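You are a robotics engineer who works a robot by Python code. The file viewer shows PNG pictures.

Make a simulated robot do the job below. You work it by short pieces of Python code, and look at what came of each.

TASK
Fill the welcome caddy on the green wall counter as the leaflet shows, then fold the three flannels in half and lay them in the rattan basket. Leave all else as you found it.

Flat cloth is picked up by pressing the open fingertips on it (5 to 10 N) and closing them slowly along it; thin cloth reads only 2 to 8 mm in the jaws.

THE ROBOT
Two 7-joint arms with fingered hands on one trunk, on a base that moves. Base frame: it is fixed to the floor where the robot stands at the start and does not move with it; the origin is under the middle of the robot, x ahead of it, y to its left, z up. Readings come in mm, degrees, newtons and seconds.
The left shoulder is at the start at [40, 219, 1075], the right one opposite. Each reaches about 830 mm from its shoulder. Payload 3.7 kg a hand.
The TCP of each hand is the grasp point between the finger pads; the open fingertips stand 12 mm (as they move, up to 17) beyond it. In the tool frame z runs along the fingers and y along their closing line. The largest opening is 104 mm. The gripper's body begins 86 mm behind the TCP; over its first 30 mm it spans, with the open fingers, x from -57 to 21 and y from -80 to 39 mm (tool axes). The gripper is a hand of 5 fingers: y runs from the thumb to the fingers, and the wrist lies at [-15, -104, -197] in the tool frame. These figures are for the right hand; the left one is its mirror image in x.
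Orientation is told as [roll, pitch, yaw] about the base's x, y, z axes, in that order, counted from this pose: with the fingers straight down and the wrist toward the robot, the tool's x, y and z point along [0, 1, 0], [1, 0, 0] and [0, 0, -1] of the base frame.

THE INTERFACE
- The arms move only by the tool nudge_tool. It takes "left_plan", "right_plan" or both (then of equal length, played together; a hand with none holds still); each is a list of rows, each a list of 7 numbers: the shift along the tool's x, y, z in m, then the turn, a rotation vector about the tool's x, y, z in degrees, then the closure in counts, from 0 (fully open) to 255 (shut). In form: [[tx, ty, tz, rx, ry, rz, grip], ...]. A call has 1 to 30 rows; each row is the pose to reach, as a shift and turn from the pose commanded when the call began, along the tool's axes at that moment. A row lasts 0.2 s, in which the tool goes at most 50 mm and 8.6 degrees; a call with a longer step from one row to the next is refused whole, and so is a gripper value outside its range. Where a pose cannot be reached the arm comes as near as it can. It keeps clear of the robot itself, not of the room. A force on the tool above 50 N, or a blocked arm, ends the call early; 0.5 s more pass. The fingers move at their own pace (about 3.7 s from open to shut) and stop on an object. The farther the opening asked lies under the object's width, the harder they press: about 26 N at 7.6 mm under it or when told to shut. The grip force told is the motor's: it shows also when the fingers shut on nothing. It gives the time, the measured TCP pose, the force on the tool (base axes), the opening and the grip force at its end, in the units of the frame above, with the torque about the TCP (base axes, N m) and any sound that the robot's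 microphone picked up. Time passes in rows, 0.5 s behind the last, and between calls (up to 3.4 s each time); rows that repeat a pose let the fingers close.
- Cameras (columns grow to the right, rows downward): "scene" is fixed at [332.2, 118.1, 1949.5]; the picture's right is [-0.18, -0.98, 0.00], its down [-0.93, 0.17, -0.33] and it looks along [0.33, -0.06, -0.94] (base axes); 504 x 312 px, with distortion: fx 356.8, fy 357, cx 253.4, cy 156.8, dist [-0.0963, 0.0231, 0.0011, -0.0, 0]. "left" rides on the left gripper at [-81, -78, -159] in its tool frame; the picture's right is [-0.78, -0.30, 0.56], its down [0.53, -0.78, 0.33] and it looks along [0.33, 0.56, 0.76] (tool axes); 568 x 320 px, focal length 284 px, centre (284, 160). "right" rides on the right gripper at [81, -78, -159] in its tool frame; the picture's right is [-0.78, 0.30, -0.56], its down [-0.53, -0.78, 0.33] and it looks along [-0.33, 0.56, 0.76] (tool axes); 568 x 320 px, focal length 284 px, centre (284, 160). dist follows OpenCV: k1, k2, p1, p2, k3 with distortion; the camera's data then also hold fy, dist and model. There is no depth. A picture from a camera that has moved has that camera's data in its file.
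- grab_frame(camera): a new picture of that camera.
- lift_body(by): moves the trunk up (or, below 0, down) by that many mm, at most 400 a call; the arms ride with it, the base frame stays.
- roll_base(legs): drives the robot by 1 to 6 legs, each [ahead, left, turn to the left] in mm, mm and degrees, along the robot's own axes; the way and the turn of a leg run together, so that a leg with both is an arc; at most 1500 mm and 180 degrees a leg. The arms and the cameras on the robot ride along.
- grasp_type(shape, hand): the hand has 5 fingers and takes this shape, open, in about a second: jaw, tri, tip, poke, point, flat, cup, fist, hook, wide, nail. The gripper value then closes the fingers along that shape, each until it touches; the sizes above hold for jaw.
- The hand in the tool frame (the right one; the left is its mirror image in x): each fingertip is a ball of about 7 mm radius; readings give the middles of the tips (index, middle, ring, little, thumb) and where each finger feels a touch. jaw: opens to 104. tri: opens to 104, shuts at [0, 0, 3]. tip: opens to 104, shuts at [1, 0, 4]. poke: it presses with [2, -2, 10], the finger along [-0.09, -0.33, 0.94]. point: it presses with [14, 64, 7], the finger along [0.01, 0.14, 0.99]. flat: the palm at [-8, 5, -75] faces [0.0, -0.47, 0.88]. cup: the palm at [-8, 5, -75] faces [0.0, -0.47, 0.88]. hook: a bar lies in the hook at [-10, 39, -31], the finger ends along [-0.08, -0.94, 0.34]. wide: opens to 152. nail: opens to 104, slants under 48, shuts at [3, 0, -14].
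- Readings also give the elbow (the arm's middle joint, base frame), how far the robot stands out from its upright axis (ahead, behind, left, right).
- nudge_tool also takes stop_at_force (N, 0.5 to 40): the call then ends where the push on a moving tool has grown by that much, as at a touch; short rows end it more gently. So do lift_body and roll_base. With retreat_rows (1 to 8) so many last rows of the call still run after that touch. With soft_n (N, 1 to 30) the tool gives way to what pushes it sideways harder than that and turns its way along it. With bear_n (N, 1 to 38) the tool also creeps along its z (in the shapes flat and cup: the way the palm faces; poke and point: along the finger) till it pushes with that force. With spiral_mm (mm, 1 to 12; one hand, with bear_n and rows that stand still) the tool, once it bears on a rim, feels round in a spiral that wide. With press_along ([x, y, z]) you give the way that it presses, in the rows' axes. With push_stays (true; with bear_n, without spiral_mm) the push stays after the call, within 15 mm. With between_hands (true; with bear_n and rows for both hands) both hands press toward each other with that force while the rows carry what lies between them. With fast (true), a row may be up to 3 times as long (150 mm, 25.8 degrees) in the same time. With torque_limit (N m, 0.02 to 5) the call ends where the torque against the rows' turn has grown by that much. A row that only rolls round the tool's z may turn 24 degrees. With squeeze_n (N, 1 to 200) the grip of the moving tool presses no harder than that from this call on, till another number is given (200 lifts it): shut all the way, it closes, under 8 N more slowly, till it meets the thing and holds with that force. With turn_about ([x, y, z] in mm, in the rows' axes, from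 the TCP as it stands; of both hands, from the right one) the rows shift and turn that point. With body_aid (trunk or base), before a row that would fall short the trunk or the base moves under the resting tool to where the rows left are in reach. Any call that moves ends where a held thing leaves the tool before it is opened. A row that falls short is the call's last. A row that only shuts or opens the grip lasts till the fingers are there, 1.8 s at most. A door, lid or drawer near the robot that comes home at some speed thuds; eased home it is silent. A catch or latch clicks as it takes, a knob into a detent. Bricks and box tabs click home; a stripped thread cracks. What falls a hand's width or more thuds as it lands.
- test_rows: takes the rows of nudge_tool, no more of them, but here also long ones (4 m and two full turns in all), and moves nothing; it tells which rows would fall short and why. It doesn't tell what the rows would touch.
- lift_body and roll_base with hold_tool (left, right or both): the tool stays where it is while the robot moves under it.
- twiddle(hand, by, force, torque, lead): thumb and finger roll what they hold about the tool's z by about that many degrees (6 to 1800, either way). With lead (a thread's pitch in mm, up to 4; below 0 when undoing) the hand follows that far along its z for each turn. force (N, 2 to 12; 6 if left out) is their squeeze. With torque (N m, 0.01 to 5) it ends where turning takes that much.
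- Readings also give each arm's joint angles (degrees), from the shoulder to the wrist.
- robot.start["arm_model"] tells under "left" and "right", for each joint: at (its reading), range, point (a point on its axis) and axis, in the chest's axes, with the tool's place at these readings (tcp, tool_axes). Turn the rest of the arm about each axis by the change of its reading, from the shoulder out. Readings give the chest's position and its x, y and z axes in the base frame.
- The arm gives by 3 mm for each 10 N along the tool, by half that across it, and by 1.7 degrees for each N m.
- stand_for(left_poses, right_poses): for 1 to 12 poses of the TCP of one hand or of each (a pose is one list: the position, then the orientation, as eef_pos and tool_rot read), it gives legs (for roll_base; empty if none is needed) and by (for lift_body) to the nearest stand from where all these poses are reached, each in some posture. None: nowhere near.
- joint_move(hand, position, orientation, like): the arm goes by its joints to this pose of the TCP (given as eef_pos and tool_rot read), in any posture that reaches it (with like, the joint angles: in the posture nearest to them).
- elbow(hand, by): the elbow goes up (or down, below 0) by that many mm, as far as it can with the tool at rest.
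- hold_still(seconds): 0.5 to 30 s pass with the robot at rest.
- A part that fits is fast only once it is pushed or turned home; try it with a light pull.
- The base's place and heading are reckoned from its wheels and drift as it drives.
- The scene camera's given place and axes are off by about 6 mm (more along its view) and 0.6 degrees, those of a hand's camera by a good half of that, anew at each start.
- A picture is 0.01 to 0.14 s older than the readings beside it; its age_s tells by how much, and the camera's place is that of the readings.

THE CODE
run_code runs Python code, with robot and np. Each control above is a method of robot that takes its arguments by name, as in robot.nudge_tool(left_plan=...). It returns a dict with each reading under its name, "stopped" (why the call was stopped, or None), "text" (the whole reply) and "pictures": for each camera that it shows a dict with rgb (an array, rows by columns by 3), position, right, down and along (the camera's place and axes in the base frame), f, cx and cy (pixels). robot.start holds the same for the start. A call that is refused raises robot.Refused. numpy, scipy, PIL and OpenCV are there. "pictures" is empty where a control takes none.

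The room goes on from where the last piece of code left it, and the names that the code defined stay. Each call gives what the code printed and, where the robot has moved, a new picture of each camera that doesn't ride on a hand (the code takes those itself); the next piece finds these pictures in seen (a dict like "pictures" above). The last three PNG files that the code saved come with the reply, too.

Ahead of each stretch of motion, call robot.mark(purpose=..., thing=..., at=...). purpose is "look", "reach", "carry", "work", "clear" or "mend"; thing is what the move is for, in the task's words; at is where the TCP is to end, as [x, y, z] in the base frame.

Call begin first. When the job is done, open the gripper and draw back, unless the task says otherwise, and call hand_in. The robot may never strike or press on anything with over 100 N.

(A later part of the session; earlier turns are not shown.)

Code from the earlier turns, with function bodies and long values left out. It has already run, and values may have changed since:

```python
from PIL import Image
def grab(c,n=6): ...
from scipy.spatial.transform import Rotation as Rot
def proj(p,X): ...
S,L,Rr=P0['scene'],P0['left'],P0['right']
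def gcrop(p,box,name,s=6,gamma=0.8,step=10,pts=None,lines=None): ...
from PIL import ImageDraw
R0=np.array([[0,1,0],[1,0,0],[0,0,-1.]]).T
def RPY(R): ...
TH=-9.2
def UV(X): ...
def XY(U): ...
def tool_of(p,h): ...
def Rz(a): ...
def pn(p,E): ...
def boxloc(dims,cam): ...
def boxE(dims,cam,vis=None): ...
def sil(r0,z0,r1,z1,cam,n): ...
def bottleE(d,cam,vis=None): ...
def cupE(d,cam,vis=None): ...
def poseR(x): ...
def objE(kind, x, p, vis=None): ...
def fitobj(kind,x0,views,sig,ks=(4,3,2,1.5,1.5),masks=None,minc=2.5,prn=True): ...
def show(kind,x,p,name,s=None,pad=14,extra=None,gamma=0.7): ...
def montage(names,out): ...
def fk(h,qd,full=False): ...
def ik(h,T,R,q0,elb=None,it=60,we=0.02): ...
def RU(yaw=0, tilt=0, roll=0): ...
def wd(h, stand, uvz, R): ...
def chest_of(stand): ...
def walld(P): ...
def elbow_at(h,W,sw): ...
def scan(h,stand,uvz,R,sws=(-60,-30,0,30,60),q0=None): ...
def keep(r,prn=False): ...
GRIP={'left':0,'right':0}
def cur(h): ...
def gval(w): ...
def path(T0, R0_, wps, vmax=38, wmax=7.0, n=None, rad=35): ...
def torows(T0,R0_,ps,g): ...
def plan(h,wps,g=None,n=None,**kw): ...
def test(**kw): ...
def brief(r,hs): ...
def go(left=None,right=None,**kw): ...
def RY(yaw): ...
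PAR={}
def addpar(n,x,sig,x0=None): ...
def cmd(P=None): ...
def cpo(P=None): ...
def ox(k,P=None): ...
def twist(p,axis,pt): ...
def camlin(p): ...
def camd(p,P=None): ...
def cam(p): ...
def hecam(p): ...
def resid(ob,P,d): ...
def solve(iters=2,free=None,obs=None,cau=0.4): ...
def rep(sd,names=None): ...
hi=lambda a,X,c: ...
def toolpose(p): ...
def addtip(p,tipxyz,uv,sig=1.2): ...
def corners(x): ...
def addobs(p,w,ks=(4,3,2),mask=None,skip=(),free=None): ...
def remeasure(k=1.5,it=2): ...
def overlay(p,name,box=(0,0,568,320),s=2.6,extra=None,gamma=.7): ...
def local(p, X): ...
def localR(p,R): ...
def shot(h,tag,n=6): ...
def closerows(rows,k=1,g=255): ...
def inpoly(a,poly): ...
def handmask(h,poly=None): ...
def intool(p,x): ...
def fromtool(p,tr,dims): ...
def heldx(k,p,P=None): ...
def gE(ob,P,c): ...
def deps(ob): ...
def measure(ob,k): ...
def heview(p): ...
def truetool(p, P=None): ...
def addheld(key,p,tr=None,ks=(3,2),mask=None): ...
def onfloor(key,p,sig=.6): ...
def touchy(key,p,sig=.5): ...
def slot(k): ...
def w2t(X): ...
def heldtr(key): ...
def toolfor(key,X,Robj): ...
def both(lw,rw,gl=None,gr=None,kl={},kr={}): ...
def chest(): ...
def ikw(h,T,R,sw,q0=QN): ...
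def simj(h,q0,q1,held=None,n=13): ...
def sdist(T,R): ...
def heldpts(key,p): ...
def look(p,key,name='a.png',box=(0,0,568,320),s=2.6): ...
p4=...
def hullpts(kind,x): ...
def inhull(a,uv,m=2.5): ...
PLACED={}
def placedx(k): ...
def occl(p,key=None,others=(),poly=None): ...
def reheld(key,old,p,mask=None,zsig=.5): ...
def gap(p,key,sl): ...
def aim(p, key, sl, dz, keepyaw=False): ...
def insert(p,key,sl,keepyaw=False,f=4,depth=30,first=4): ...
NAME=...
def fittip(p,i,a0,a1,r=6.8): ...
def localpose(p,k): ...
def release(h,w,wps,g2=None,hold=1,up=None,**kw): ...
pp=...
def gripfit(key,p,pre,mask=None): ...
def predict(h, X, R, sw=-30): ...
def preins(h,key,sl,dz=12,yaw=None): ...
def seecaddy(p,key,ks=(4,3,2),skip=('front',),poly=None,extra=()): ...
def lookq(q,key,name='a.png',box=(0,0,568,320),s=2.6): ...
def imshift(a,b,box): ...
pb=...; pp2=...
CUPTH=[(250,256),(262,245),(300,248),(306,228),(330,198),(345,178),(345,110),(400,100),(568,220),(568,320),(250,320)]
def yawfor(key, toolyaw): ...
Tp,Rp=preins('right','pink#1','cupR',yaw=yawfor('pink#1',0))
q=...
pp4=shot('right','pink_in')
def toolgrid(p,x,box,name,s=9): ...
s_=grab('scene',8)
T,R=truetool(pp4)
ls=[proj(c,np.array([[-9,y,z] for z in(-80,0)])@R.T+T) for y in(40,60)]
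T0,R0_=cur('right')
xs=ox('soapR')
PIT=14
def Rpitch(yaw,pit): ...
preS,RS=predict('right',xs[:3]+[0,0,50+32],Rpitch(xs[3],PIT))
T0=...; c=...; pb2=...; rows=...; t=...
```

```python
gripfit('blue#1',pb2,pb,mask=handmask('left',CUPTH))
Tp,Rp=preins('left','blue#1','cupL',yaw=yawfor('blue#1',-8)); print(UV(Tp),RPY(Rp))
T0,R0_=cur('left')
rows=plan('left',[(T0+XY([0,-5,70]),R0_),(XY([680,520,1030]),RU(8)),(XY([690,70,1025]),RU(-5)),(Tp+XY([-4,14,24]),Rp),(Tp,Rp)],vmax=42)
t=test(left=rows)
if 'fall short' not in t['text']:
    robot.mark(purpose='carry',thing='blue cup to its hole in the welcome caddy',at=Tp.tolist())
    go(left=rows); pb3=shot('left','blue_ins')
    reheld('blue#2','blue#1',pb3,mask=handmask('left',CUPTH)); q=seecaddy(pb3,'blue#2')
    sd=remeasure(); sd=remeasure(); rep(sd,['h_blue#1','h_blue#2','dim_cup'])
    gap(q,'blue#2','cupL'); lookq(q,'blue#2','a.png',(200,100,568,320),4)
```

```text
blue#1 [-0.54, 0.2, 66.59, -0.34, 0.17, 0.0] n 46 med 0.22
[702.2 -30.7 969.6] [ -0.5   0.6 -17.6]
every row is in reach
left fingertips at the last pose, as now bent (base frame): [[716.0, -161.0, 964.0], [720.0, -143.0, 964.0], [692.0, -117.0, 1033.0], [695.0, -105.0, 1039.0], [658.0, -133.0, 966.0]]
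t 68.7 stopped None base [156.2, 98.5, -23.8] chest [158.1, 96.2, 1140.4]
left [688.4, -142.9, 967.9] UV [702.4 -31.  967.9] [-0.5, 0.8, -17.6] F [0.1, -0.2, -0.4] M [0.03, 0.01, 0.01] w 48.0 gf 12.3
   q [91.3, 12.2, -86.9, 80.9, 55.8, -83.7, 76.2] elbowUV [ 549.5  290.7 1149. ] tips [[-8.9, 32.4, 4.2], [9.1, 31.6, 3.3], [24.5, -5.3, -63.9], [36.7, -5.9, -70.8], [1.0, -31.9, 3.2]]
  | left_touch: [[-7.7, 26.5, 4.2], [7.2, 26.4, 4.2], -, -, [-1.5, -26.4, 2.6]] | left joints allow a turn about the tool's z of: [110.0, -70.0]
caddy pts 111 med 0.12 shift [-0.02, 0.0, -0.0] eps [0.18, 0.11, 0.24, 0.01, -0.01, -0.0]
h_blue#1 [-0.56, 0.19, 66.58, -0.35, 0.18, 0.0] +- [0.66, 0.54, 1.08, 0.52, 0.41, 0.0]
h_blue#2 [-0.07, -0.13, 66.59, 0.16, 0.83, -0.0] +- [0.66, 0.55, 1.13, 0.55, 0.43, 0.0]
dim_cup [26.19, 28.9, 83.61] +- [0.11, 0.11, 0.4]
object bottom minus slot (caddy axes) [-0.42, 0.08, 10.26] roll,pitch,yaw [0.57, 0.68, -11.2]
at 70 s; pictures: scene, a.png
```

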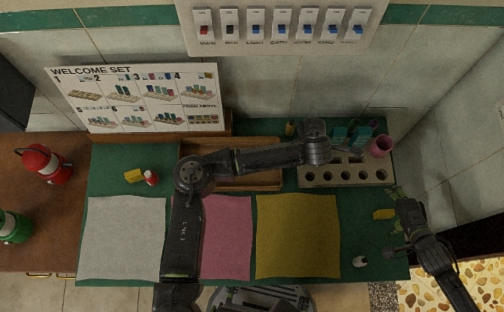

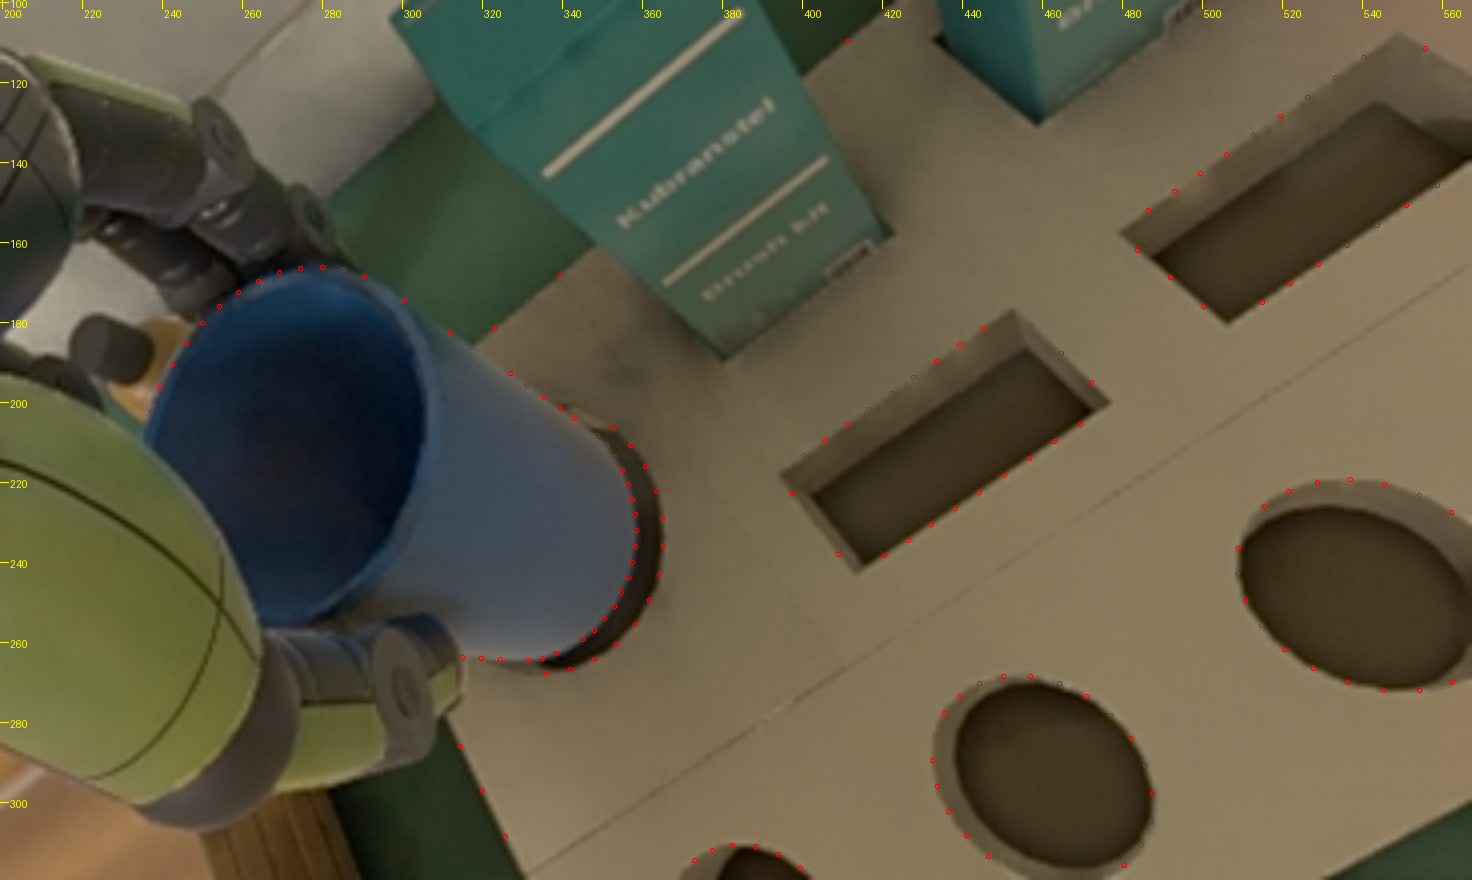

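```python
d=insert(q,'blue#2','cupL',keepyaw=True)
if d>22:
    T0,R0_=cur('left'); xs=ox('soapL')
    preSL,RSL=predict('left',xs[:3]+[0,0,50+36],Rpitch(xs[3],PIT))
    rows=release('left',70,[(T0+XY([0,0,45]),R0_),(T0+XY([-25,110,70]),RU(0)),(preSL+XY([0,-30,55]),RSL),(preSL,RSL)],g2=0,up=30,vmax=42)
    t=test(left=rows)
    if 'fall short' not in t['text']:
        robot.mark(purpose='clear',thing='blue cup; the hand goes on to wait over the left soap',at=preSL.tolist())
        go(left=rows); PLACED['blue']='cupL'
        robot.mark(purpose='reach',thing='yellow soap (right)',at=(preS-[0,0,38]).tolist())
        r=keep(robot.grasp_type(shape='tip',hand='right')); GRIP['right']=0; brief(r,['right'])
        ps=shot('right','soapR_pre'); c=cam(ps); gcrop(ps,(0,0,568,320),'a.png',2.6,0.7,step=20,pts=proj(c,objE('box',ox('soapR'),c)[0]))
```

```text
t 72.3 stopped stopped in row 9 (left hand): the force on the tool changed by as much as was asked; the commanded pose now lies on the row's line, as far along as the tool got base [156.2, 98.5, -23.8] chest [157.9, 96.2, 1140.4]
left [687.4, -142.2, 933.1] UV [701.3 -30.5 933.1] [-0.9, 0.3, -17.6] F [0.1, -0.2, 0.9] M [0.01, -0.01, 0.01] w 48.0 gf 12.2
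   q [87.6, 12.8, -88.3, 82.1, 51.8, -81.3, 78.4] elbowUV [ 550.1  293.8 1129.1] tips [[-8.9, 32.4, 4.2], [9.1, 31.6, 3.3], [24.5, -5.3, -63.9], [36.7, -5.9, -70.8], [1.0, -31.9, 3.2]]
  | left_touch: [[-7.9, 27.2, 4.1], [5.7, 26.8, 4.0], -, -, [-1.2, -26.6, 2.8]] | left joints allow a turn about the tool's z of: [110.0, -70.0] | stopped in row 9 (left hand): the force on the tool changed by as much as was asked; the commanded pose now lies on the row's line, as far along as the tool got
sunk by 24.5
every row is in reach
left fingertips at the last pose, as now bent (base frame): [[751.0, 408.0, 950.0], [748.0, 426.0, 949.0], [695.0, 436.0, 1007.0], [691.0, 447.0, 1013.0], [688.0, 410.0, 935.0]]
t 78.1 stopped None base [156.2, 98.5, -23.8] chest [157.1, 99.1, 1140.5]
left [718.7, 412.7, 945.7] UV [643.5 522.3 945.7] [0.0, -13.9, 6.8] F [-0.7, 0.0, 0.2] M [0.02, -0.04, 0.01] w 97.3 gf 0.1
   q [86.8, 106.5, -93.4, 125.7, 41.1, -56.0, 67.0] elbowUV [ 243.5  642.1 1144.1] tips [[-9.2, 58.2, 2.8], [8.9, 59.1, 4.0], [24.3, -6.8, -54.9], [36.0, -8.4, -62.1], [0.0, -58.8, 0.2]]
  | left joints allow a turn about the tool's z of: [220.0, -110.0]
t 79.2 stopped None base [156.2, 98.5, -23.8] chest [157.0, 99.1, 1140.5]
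right [452.7, -322.2, 944.1] UV [ 498.4 -245.7  944.1] [0.2, -14.2, -7.8] F [-0.7, 1.0, 0.4] M [-0.12, -0.05, -0.08] w 98.6 gf 0.0
   q [18.3, 71.1, -16.8, 132.6, 50.8, -59.9, 35.2] elbowUV [  97.5 -401.5 1044.1] tips [[1.2, 57.9, 1.7], [-8.6, -3.1, -44.5], [-24.4, -7.5, -55.1], [-36.7, -7.3, -62.7], [0.0, -59.5, 2.0]]
at 80 s; pictures: scene, a.png
```

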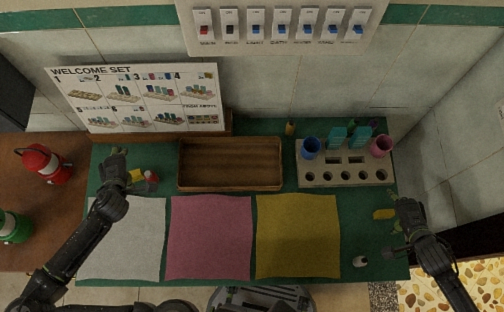

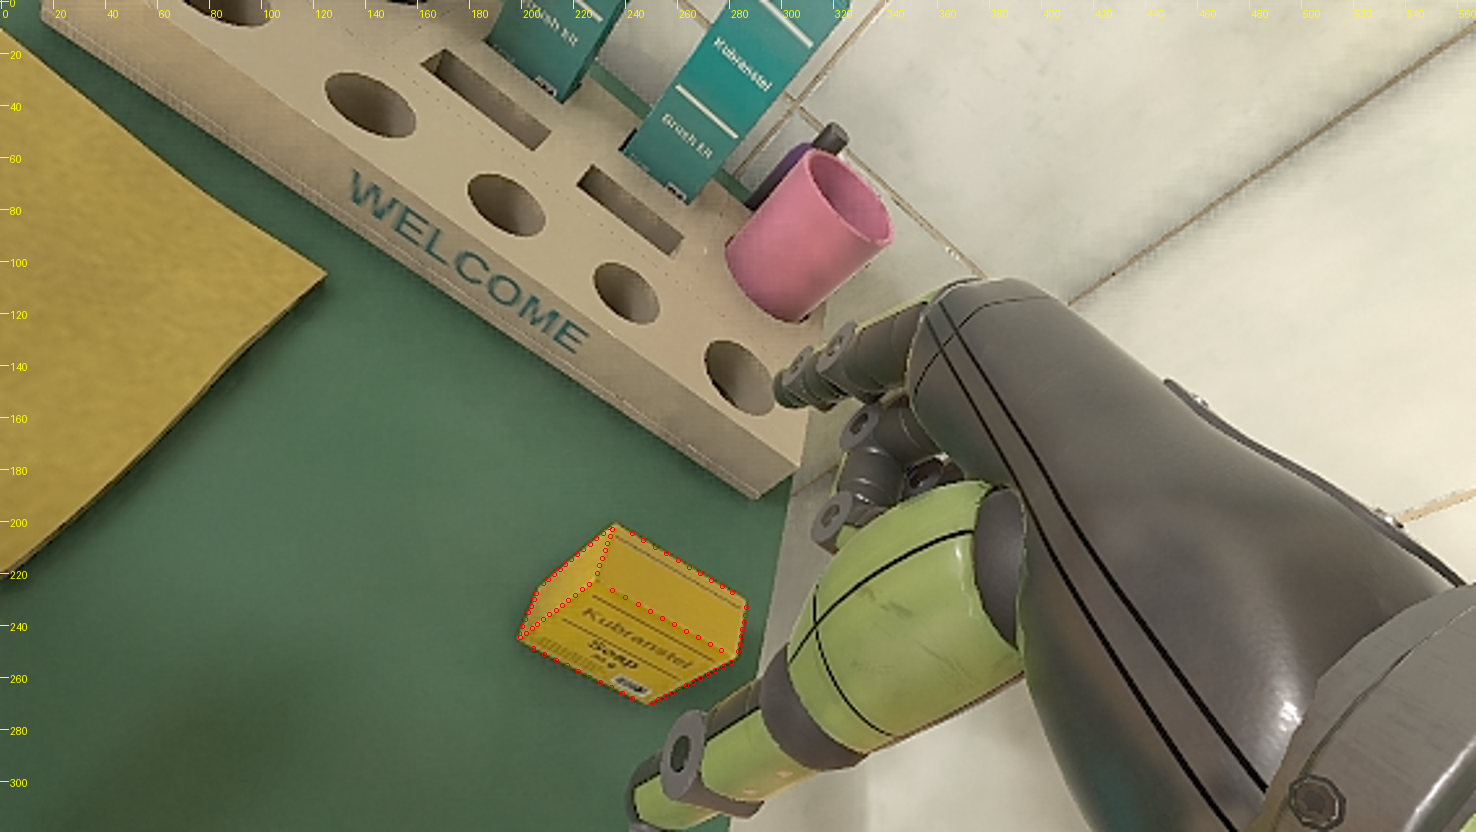

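```python
addobs(ps,'soapR',(3,2)); seecaddy(ps,None,(3,2),skip=()); sd=remeasure()
top,e=localpose(ps,'soapR'); RG=Rpitch(e[2],PIT); G=top-[0,0,10.5]-RG@[0.5,0,3.3]
robot.mark(purpose='reach',thing='yellow soap (right)',at=G.tolist())
T0,_=cur('right')
rows=plan('right',[(np.r_[G[:2],T0[2]-20],RG),(G,RG)],g=gval(34),vmax=16,rad=10,n=8)
go(right=closerows(rows,2),squeeze_n=9)
ps2=shot('right','soapR_grip'); c=cam(ps2); gcrop(ps2,(180,100,400,320),'a.png',5,0.7,pts=proj(c,objE('box',ox('soapR'),c)[0]))
```

```text
caddy pts 175 med 0.09 shift [-0.64, 0.18, -0.1] eps [-0.06, -0.16, -0.1, -0.08, -0.0, -0.01]
soapR top [ 455.  -322.5  911.4] UV [ 500.8 -245.6  911.4] rpy [ 0.  -0.3 -7.8] reading-camera offset [ 0.1 -0.2  0.1]
t 83.7 stopped None base [156.2, 98.5, -23.8] chest [157.0, 99.2, 1140.5]
right [454.1, -323.1, 904.1] UV [ 499.9 -246.3  904.1] [0.2, -14.2, -7.8] F [-0.4, 1.0, 0.3] M [-0.12, -0.03, -0.06] w 17.0 gf 9.2
   q [12.5, 69.2, -18.6, 130.8, 44.1, -55.0, 35.5] elbowUV [  90.5 -395.6 1029. ] tips [[0.7, 13.5, 4.6], [-9.2, -3.4, -54.2], [-23.4, -7.4, -61.7], [-36.7, -7.3, -68.0], [-0.1, -17.2, 3.3]]
  | right_touch: [[1.1, 7.8, 2.7], -, -, -, [1.0, -12.1, 4.2]] | right joints allow a turn about the tool's z of: [60.0, -210.0]
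at 85 s; pictures: scene, a.png
```

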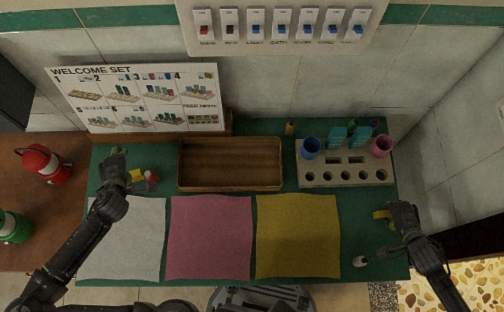

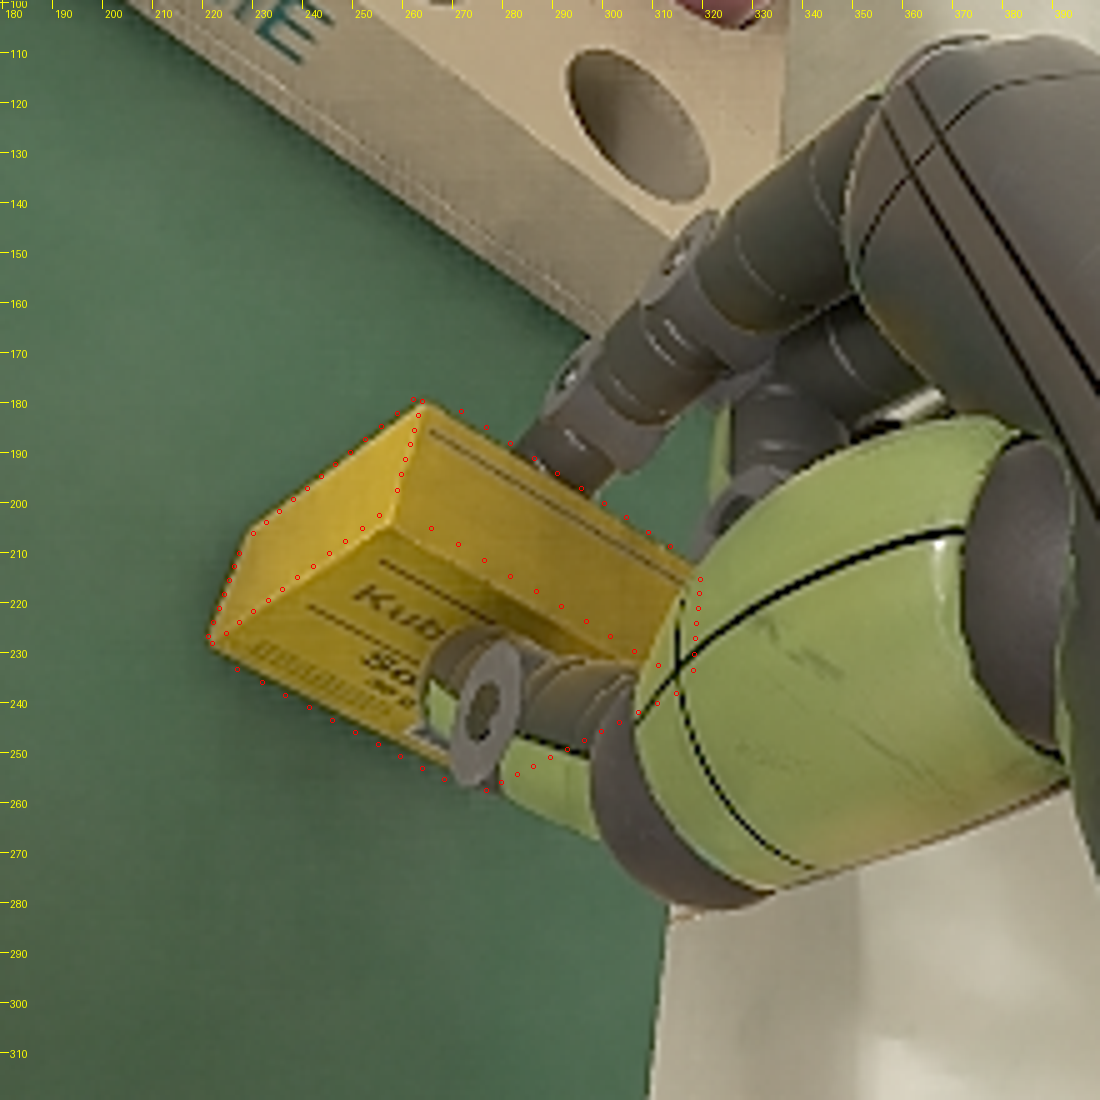

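```python
SOAPTH=[(261,232),(272,221),(304,226),(312,208),(330,190),(345,178),(345,110),(400,100),(568,220),(568,320),(330,300),(290,272),(264,260)]
gripfit('soapR#1',ps2,ps,mask=handmask('right',SOAPTH))
def tilt_of(p,key):
    T,R=truetool(p); print(key,'lean (counter axes)',Rot.from_matrix(Rz(-TH)@R@heldtr(key)[1]).as_euler('xyz',degrees=True))
tilt_of(ps2,'soapR#1')
def preins2(h,key,sl,R,dz=14,du=0):
    X,yw=slot(sl); return predict(h,X+XY([du,0,dz])-R@heldtr(key)[0],R)
Tp,Rp=preins2('right','soapR#1','soapR',Rpitch(cpo()[3],PIT),du=-1.5); print(UV(Tp),RPY(Rp))
T0,R0_=cur('right')
rows=plan('right',[(T0+XY([6,3,55]),R0_),(Tp+XY([-60,-12,20]),Rp),(Tp+XY([-8,0,10]),Rp),(Tp,Rp)],vmax=32,rad=25)
t=test(right=rows)
if 'fall short' not in t['text']:
    robot.mark(purpose='carry',thing='yellow soap (right) to its slot in the welcome caddy',at=Tp.tolist())
    go(right=rows); ps3=shot('right','soapR_ins'); look(ps3,'soapR#1','a.png',(100,60,400,320),4)
```

```text
soapR#1 [1.5, -9.78, 37.79, -5.77, 0.35, -1.03] n 59 med 0.17
soapR#1 lean (counter axes) [ 0.1 -5.5  2.8]
[ 674.4 -180.9  947.4] [  0.  -14.2  -9.5]
every row is in reach
right fingertips at the last pose, as now bent (base frame): [[651.0, -287.0, 946.0], [620.0, -291.0, 1003.0], [614.0, -307.0, 1010.0], [609.0, -319.0, 1014.0], [622.0, -283.0, 939.0]]
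t 89.6 stopped None base [156.2, 98.5, -23.8] chest [158.5, 99.6, 1140.4]
right [637.0, -286.0, 946.7] UV [ 674.5 -180.5  946.7] [-0.2, -14.1, -9.3] F [-0.6, 1.2, 0.0] M [-0.14, -0.06, -0.1] w 17.3 gf 8.7
   q [50.4, 33.8, -38.7, 102.4, 35.2, -73.8, 28.1] elbowUV [ 291.1 -315.4  980.1] tips [[0.7, 13.5, 4.6], [-7.9, -1.1, -59.3], [-24.9, -4.4, -66.5], [-36.7, -5.0, -71.9], [0.8, -17.6, 2.9]]
  | right_touch: [[1.2, 9.3, 2.8], -, -, -, [0.7, -12.1, 3.0]] | right joints allow a turn about the tool's z of: [70.0, -150.0]
at 90 s; pictures: scene, a.png
```

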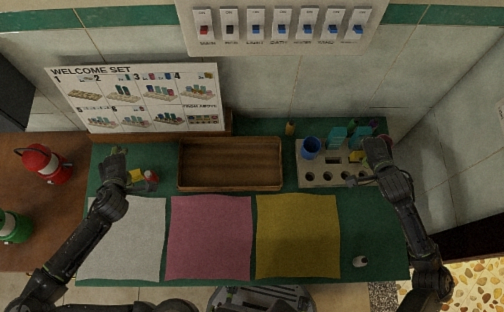

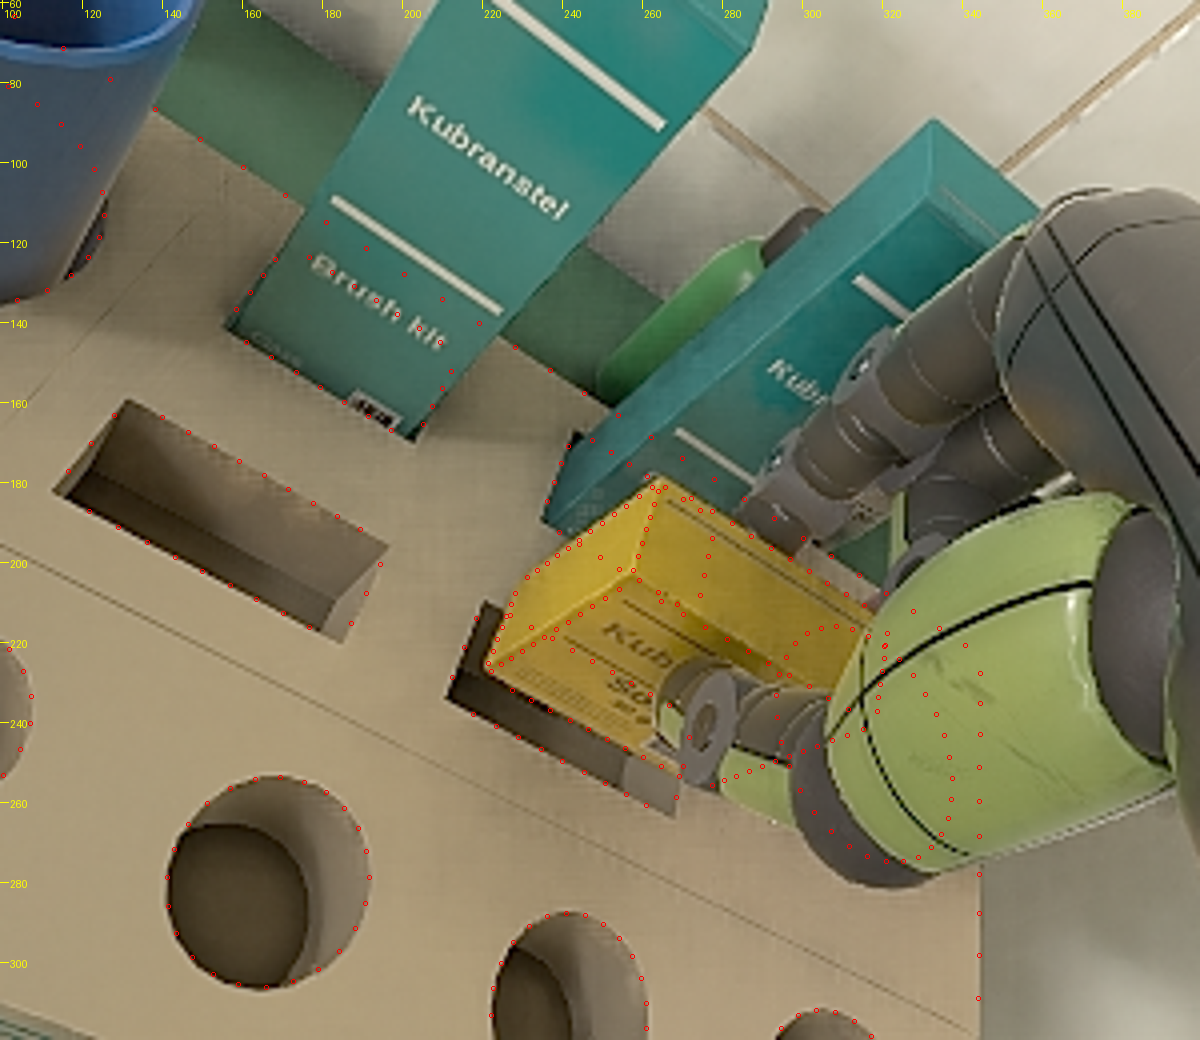

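```python
reheld('soapR#2','soapR#1',ps3,mask=handmask('right',SOAPTH)); q=seecaddy(ps3,'soapR#2')
sd=remeasure(); sd=remeasure(); rep(sd,['h_soapR#1','h_soapR#2','dim_soap'])
gap(q,'soapR#2','soapR'); lookq(q,'soapR#2','a.png',(200,160,340,280),8)
c=cam(q)
xt=fitobj('box',placedx('tealR'),[c],[2,2,0,2,2,2,0,0,0],masks=[lambda a,X:(X[:,2]>896)&~inpoly(a,[(225,200),(262,175),(290,165),(330,128),(360,108),(568,100),(568,320),(225,320)])])
print('teal front face u at z=950:',UV(xt[:3]+poseR(xt)@[-12.7,0,85]))
toolgrid(ps3,6,(270,100,400,215),'b.png')
T,R=truetool(q); print('TCP',UV(T))
Ta,Ra_=aim(q,'soapR#2','soapR',-24); print(UV(Ta),RPY(Ra_))
```

```text
caddy pts 112 med 0.12 shift [0.15, -0.03, -0.01] eps [-0.13, 0.07, 0.21, -0.0, -0.01, 0.01]
h_soapR#1 [1.5, -9.88, 37.81, -5.6, 0.39, -0.85] +- [0.43, 0.34, 0.78, 0.38, 0.3, 0.4]
h_soapR#2 [1.99, -9.57, 37.94, -5.21, 0.57, 0.13] +- [0.44, 0.37, 0.88, 0.36, 0.3, 0.38]
dim_soap [19.73, 49.4, 49.06] +- [0.08, 0.13, 0.26]
object bottom minus slot (caddy axes) [-0.17, 1.01, 13.09] roll,pitch,yaw [0.25, -5.01, 0.05]
box [690.1, -289.5, 868.9, -8.6, 0.0, -0.3, 25.4, 39.5, 138.3] UV [ 727.5 -175.5  868.9] n [34] med 0.1 sd [0.9, 0.5, 0.3, 0.2, 0.4]
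teal front face u at z=950: [ 714.4 -175.6  953.9]
TCP [ 676.9 -175.3  945.5]
[ 678.2 -181.3  909.5] [-0.4 -9.1 -9.3]
at 90 s; pictures: a.png, b.png
```

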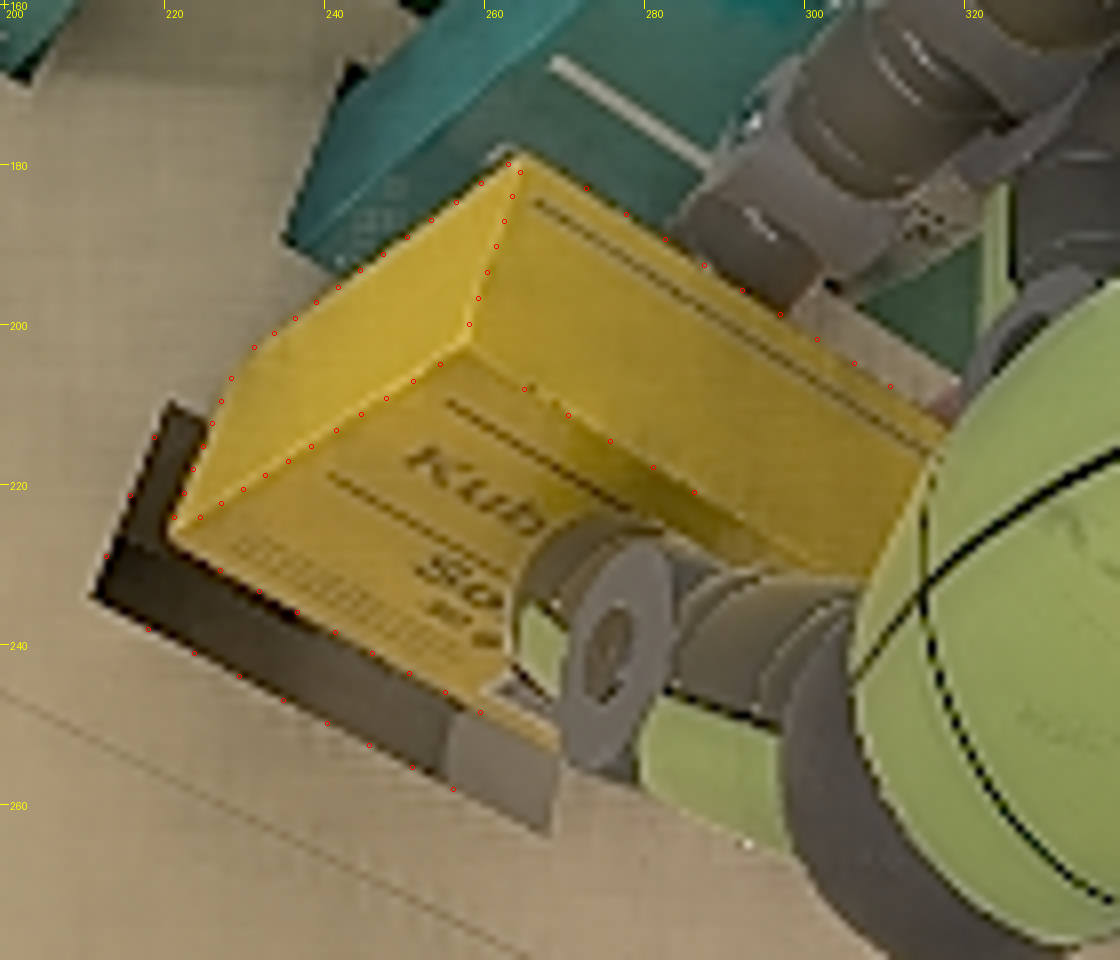

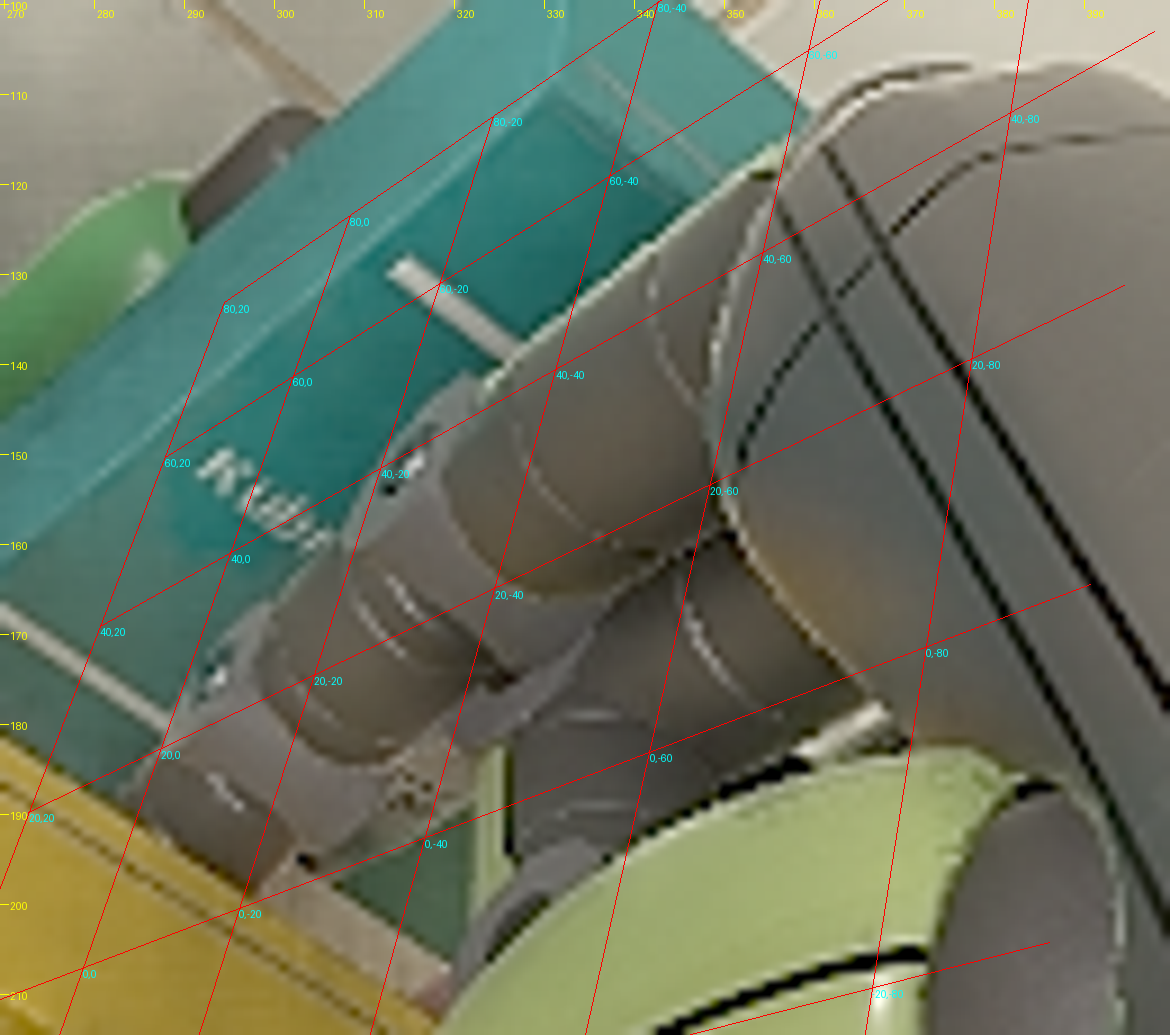

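```python
def aim(p,key,sl,dz,keepyaw=False,lean=0,du=0):
    Tt,Rt_=truetool(p); t,Rt=heldtr(key); X,yw=slot(sl); Ro=Rt_@Rt; y0=yw
    if keepyaw: yw=np.degrees(np.arctan2(Ro[1,0],Ro[0,0]))
    Tw,Rw=toolfor(key,X+Rz(y0)@[du,0,dz],Rz(y0)@Rot.from_euler('y',-lean,degrees=True).as_matrix()@Rz(yw-y0))
    T0,R0_=cur(p['hand'])
    return T0+R0_@Rt_.T@(Tw-Tt),R0_@Rt_.T@Rw
def insert(p,key,sl,keepyaw=False,f=4,depth=30,first=4,lean=0):
    h=p['hand']; T0,R0_=cur(h); A=lambda dz:aim(p,key,sl,dz,keepyaw,lean,0.5*np.tan(np.radians(lean))*max(-dz,0)); Ta,Ra_=A(first)
    ps=[(T0+(Ta-T0)*np.array([.7,.7,.4]),Ra_),(Ta,Ra_)]+[A(dz) for dz in np.linspace(first-3,-depth,7)]
    z0=A(0)[0]
    robot.mark(purpose='carry',thing=NAME[key.split('#')[0]]+' into its place in the welcome caddy',at=(z0-[0,0,24]).tolist())
    r=go(**{h:torows(T0,R0_,ps,255)},stop_at_force=f)
    print('sunk by',round(z0[2]-r[h+'_eef_pos'][2],1)); return z0[2]-r[h+'_eef_pos'][2]
d=insert(q,'soapR#2','soapR',lean=2.5,f=3.5)
ps4=shot('right','soapR_in'); look(ps4,'soapR#2','a.png',(100,60,400,320),4)
```

```text
t 92.2 stopped stopped in row 5 (right hand): the force on the tool changed by as much as was asked; the commanded pose now lies on the row's line, as far along as the tool got base [156.2, 98.5, -23.8] chest [158.7, 99.6, 1140.3]
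right [638.8, -287.4, 935.4] UV [ 676.5 -181.6  935.4] [-0.7, -11.6, -9.5] F [-0.3, 1.4, -0.2] M [-0.16, -0.03, -0.11] w 17.3 gf 9.0
   q [51.0, 32.8, -39.6, 100.1, 35.4, -75.0, 27.4] elbowUV [ 296.8 -311.5  980.8] tips [[0.7, 13.5, 4.6], [-7.9, -1.1, -59.3], [-24.9, -4.4, -66.5], [-36.7, -5.0, -71.9], [0.8, -17.0, 1.4]]
  | right_touch: [[1.4, 9.6, 2.4], -, -, -, [1.2, -11.4, 2.8]] | right joints allow a turn about the tool's z of: [70.0, -130.0] | stopped in row 5 (right hand): the force on the tool changed by as much as was asked; the commanded pose now lies on the row's line, as far along as the tool got
sunk by -1.8
at 93 s; pictures: scene, a.png
```

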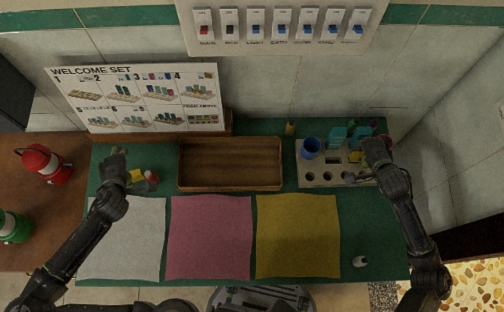

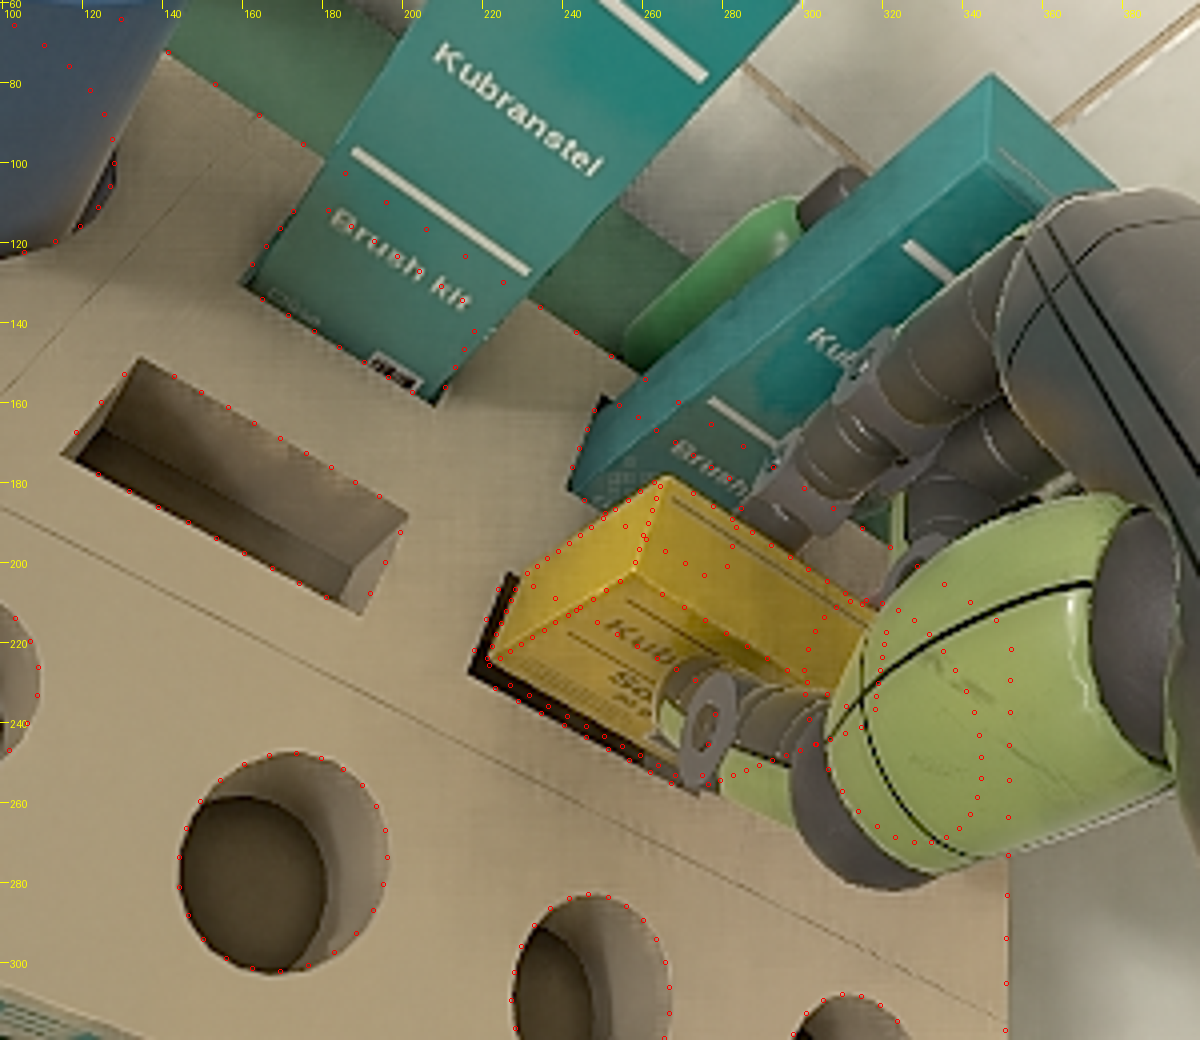

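```python
reheld('soapR#3','soapR#2',ps4,mask=handmask('right',SOAPTH),zsig=1.5); q=seecaddy(ps4,'soapR#3')
sd=remeasure(); gap(q,'soapR#3','soapR'); rep(sd,['h_soapR#3','dim_soap'])
lookq(q,'soapR#3','a.png',(205,170,300,270),11)
c=cam(q); T,R=truetool(q); t,Rt=heldtr('soapR#3'); e=Rot.from_matrix(R@Rt).as_euler('xyz',degrees=True)
X,yw=slot('soapR')
for dz in (0,1,2):
    x=np.r_[(T+R@t)[:2],X[2]+dz,e[2],e[0],e[1],20,50,50]
    x=fitobj('box',x,[c],[3,3,0,3,3,3,1,1,2],masks=[handmask('right',SOAPTH)],prn=False); print(dz,np.round(Rz(-yw)@(x[:3]-X),2).tolist(),x[3]-yw,x[4:].round(2).tolist())
```

```text
caddy pts 104 med 0.12 shift [0.14, 0.05, 0.01] eps [-0.16, 0.04, 0.18, 0.01, -0.02, 0.02]
object bottom minus slot (caddy axes) [1.73, -0.56, 1.35] roll,pitch,yaw [0.5, -3.91, -0.75]
h_soapR#3 [1.83, -7.71, 38.99, -6.59, 1.18, 0.82] +- [0.49, 0.53, 1.2, 0.42, 0.32, 0.42]
dim_soap [19.73, 49.4, 49.02] +- [0.08, 0.12, 0.26]
0 [2.72, -1.29, 0.0] -0.6508386431112694 [0.54, -4.13, 19.74, 49.96, 49.39]
1 [2.1, -0.96, 1.0] -0.6485214227113261 [0.52, -4.16, 19.62, 49.98, 49.14]
2 [1.48, -0.64, 2.0] -0.633610205118023 [0.48, -4.22, 19.5, 49.99, 48.94]
at 93 s; pictures: a.png
```

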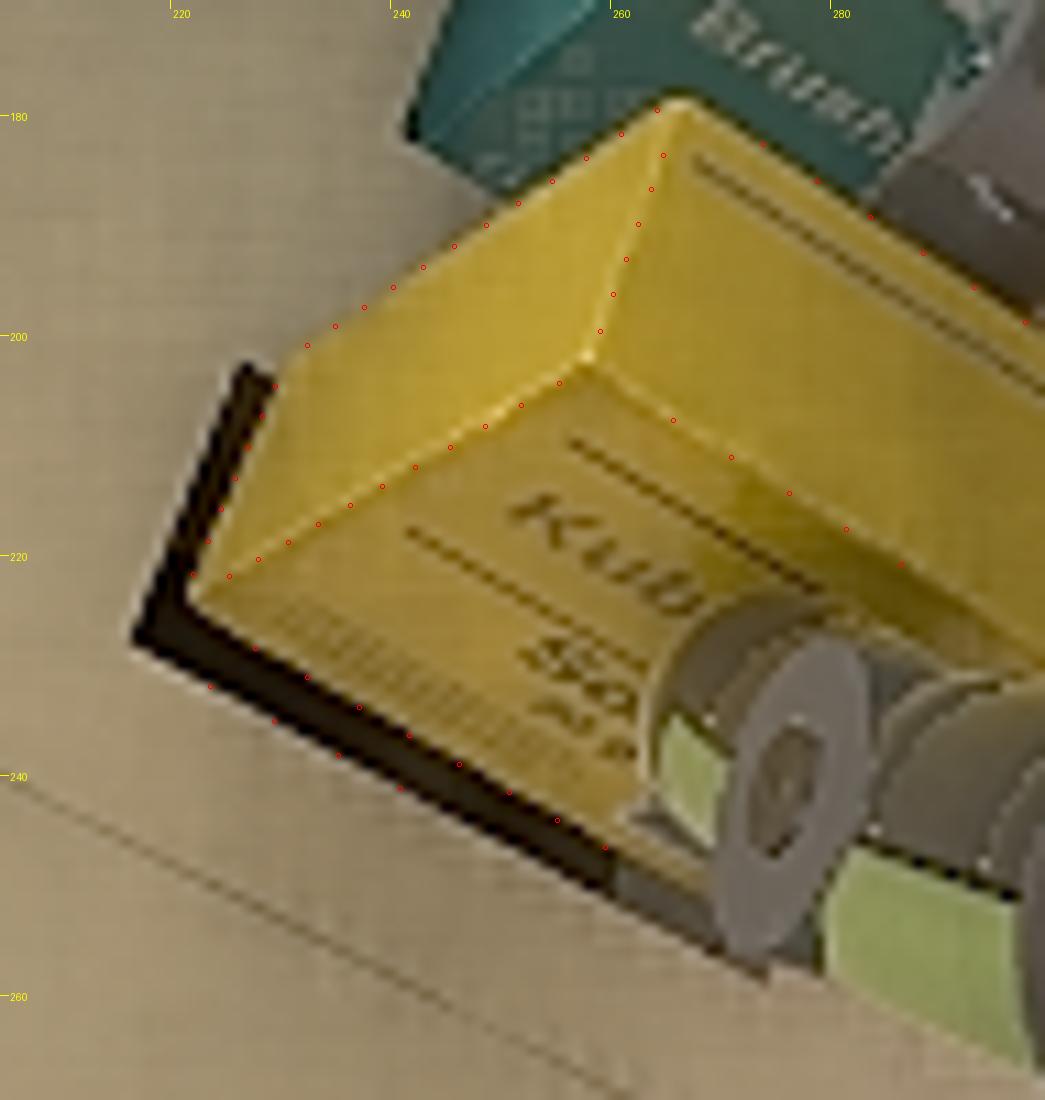

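```python
def insert2(p,key,sl,off=(0,0),keepyaw=False,f=4,depth=30,first=3,lean=0,purpose='mend',**kw):
    h=p['hand']; T0,R0_=cur(h); o=XY([off[0],off[1],0])
    def A(dz):
        T,R=aim(p,key,sl,dz,keepyaw,lean,0.5*np.tan(np.radians(lean))*max(-dz,0)); return T+o,R
    ps=[A(first)]+[A(dz) for dz in np.linspace(first-2,-depth,7)]
    z0=A(0)[0]
    robot.mark(purpose=purpose,thing=NAME[key.split('#')[0]]+' into its place in the welcome caddy',at=(z0-[0,0,24]).tolist())
    r=go(**{h:torows(T0,R0_,ps,255)},stop_at_force=f,**kw)
    print('sunk by',round(z0[2]-r[h+'_eef_pos'][2],1)); return z0[2]-r[h+'_eef_pos'][2]
d=insert2(q,'soapR#3','soapR',off=(-.5,.5),lean=2.5,f=3.5)
ps5=shot('right','soapR_in2'); look(ps5,'soapR#3','a.png',(100,60,400,320),4)
```

```text
t 94.7 stopped stopped in row 5 (right hand): the force on the tool changed by as much as was asked; the commanded pose now lies on the row's line, as far along as the tool got base [156.2, 98.4, -23.8] chest [158.5, 99.4, 1140.3]
right [637.8, -286.5, 930.2] UV [ 675.4 -180.8  930.2] [-0.7, -10.0, -9.0] F [-0.9, 0.9, 0.2] M [-0.12, -0.04, -0.06] w 16.0 gf 8.6
   q [51.3, 32.4, -39.9, 99.1, 36.4, -75.7, 26.5] elbowUV [ 298.2 -310.1  981. ] tips [[-0.3, 14.0, 3.8], [-7.9, -1.1, -59.3], [-24.9, -4.4, -66.5], [-36.7, -5.0, -71.9], [0.3, -15.8, 1.8]]
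  | right_touch: [[1.0, 8.8, 3.6], -, -, -, [0.9, -11.9, 3.0]] | right joints allow a turn about the tool's z of: [70.0, -120.0] | stopped in row 5 (right hand): the force on the tool changed by as much as was asked; the commanded pose now lies on the row's line, as far along as the tool got
sunk by 3.9
at 96 s; pictures: scene, a.png
```

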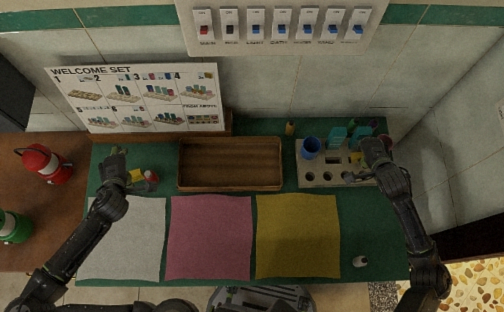

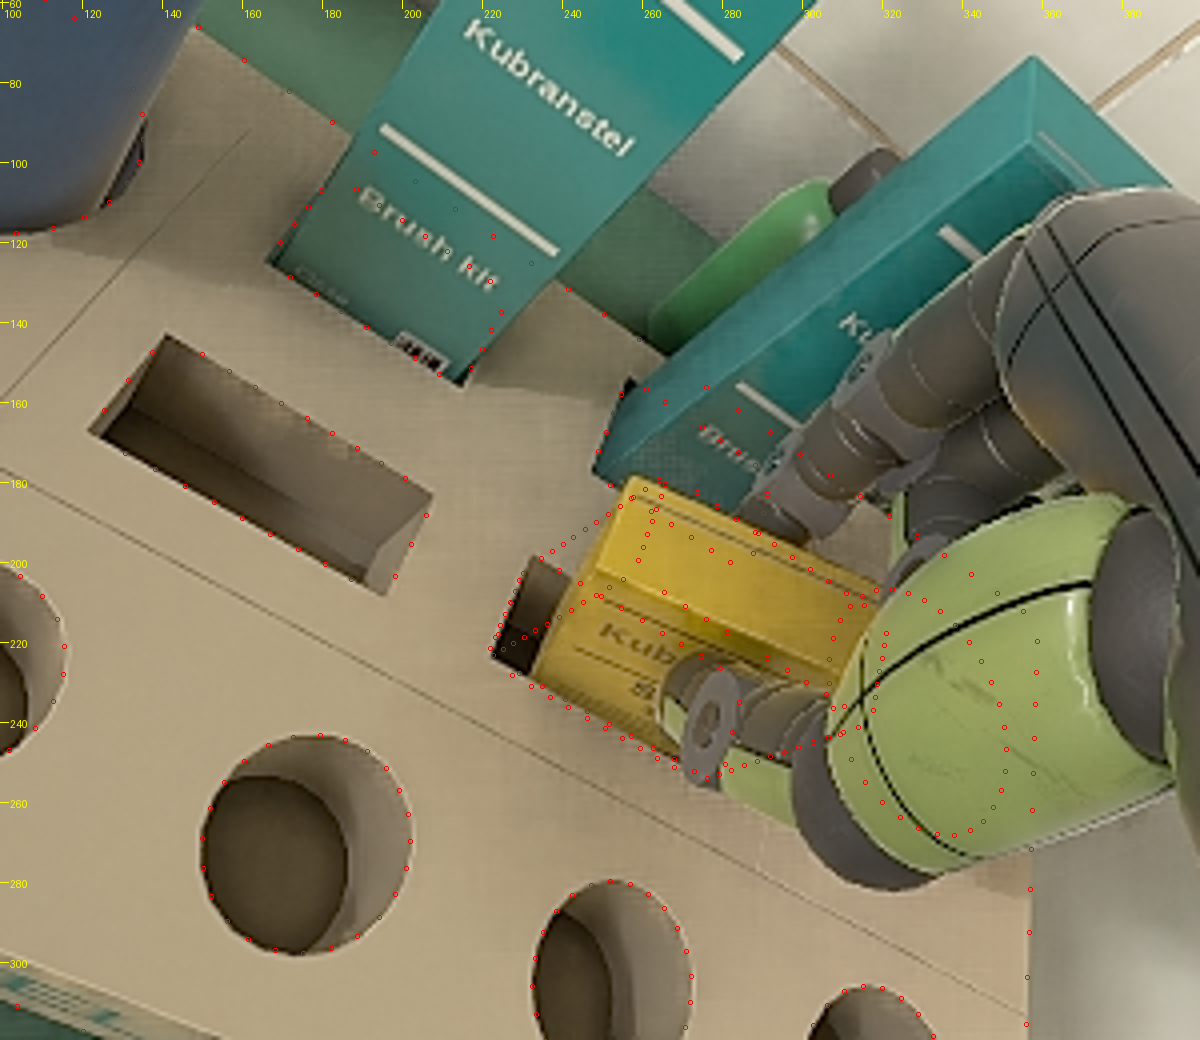

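```python
gcrop(ps5,(210,165,330,265),'b.png',10,0.7)
def viewq(p,key=None,poly=None):
    return seecaddy(p,key,poly=poly)
q=seecaddy(ps5,'soapR#3',poly=[(228,228),(255,175),(305,128),(355,108),(400,100),(568,220),(568,320),(330,305),(290,280),(258,268)])
c=cam(q); T,R=truetool(q); t,Rt=heldtr('soapR#3')
best=None
for a in (-20,-15,-10,10,15,20):
    Ra_=Rot.from_rotvec([0,np.radians(a),0]).as_matrix(); pv=np.array([.5,0,3]); t2=pv+Ra_@(t-pv); e=Rot.from_matrix(R@Ra_@Rt).as_euler('xyz',degrees=True)
    x=np.r_[T+R@t2,e[2],e[0],e[1],PAR['dim_soap']]
    print(a,proj(c,corners(x))[[1,5,7]].round().tolist())
```

```text
caddy pts 107 med 0.12 shift [0.1, -0.09, 0.02] eps [-0.05, 0.05, 0.16, 0.0, -0.02, 0.01]
-20 [[233.0, 234.0], [246.0, 204.0], [257.0, 180.0]]
-15 [[229.0, 232.0], [249.0, 203.0], [259.0, 179.0]]
-10 [[226.0, 229.0], [252.0, 203.0], [261.0, 179.0]]
10 [[217.0, 220.0], [265.0, 204.0], [273.0, 178.0]]
15 [[215.0, 217.0], [269.0, 204.0], [276.0, 178.0]]
20 [[214.0, 215.0], [273.0, 205.0], [280.0, 179.0]]
at 96 s; pictures: b.png
```

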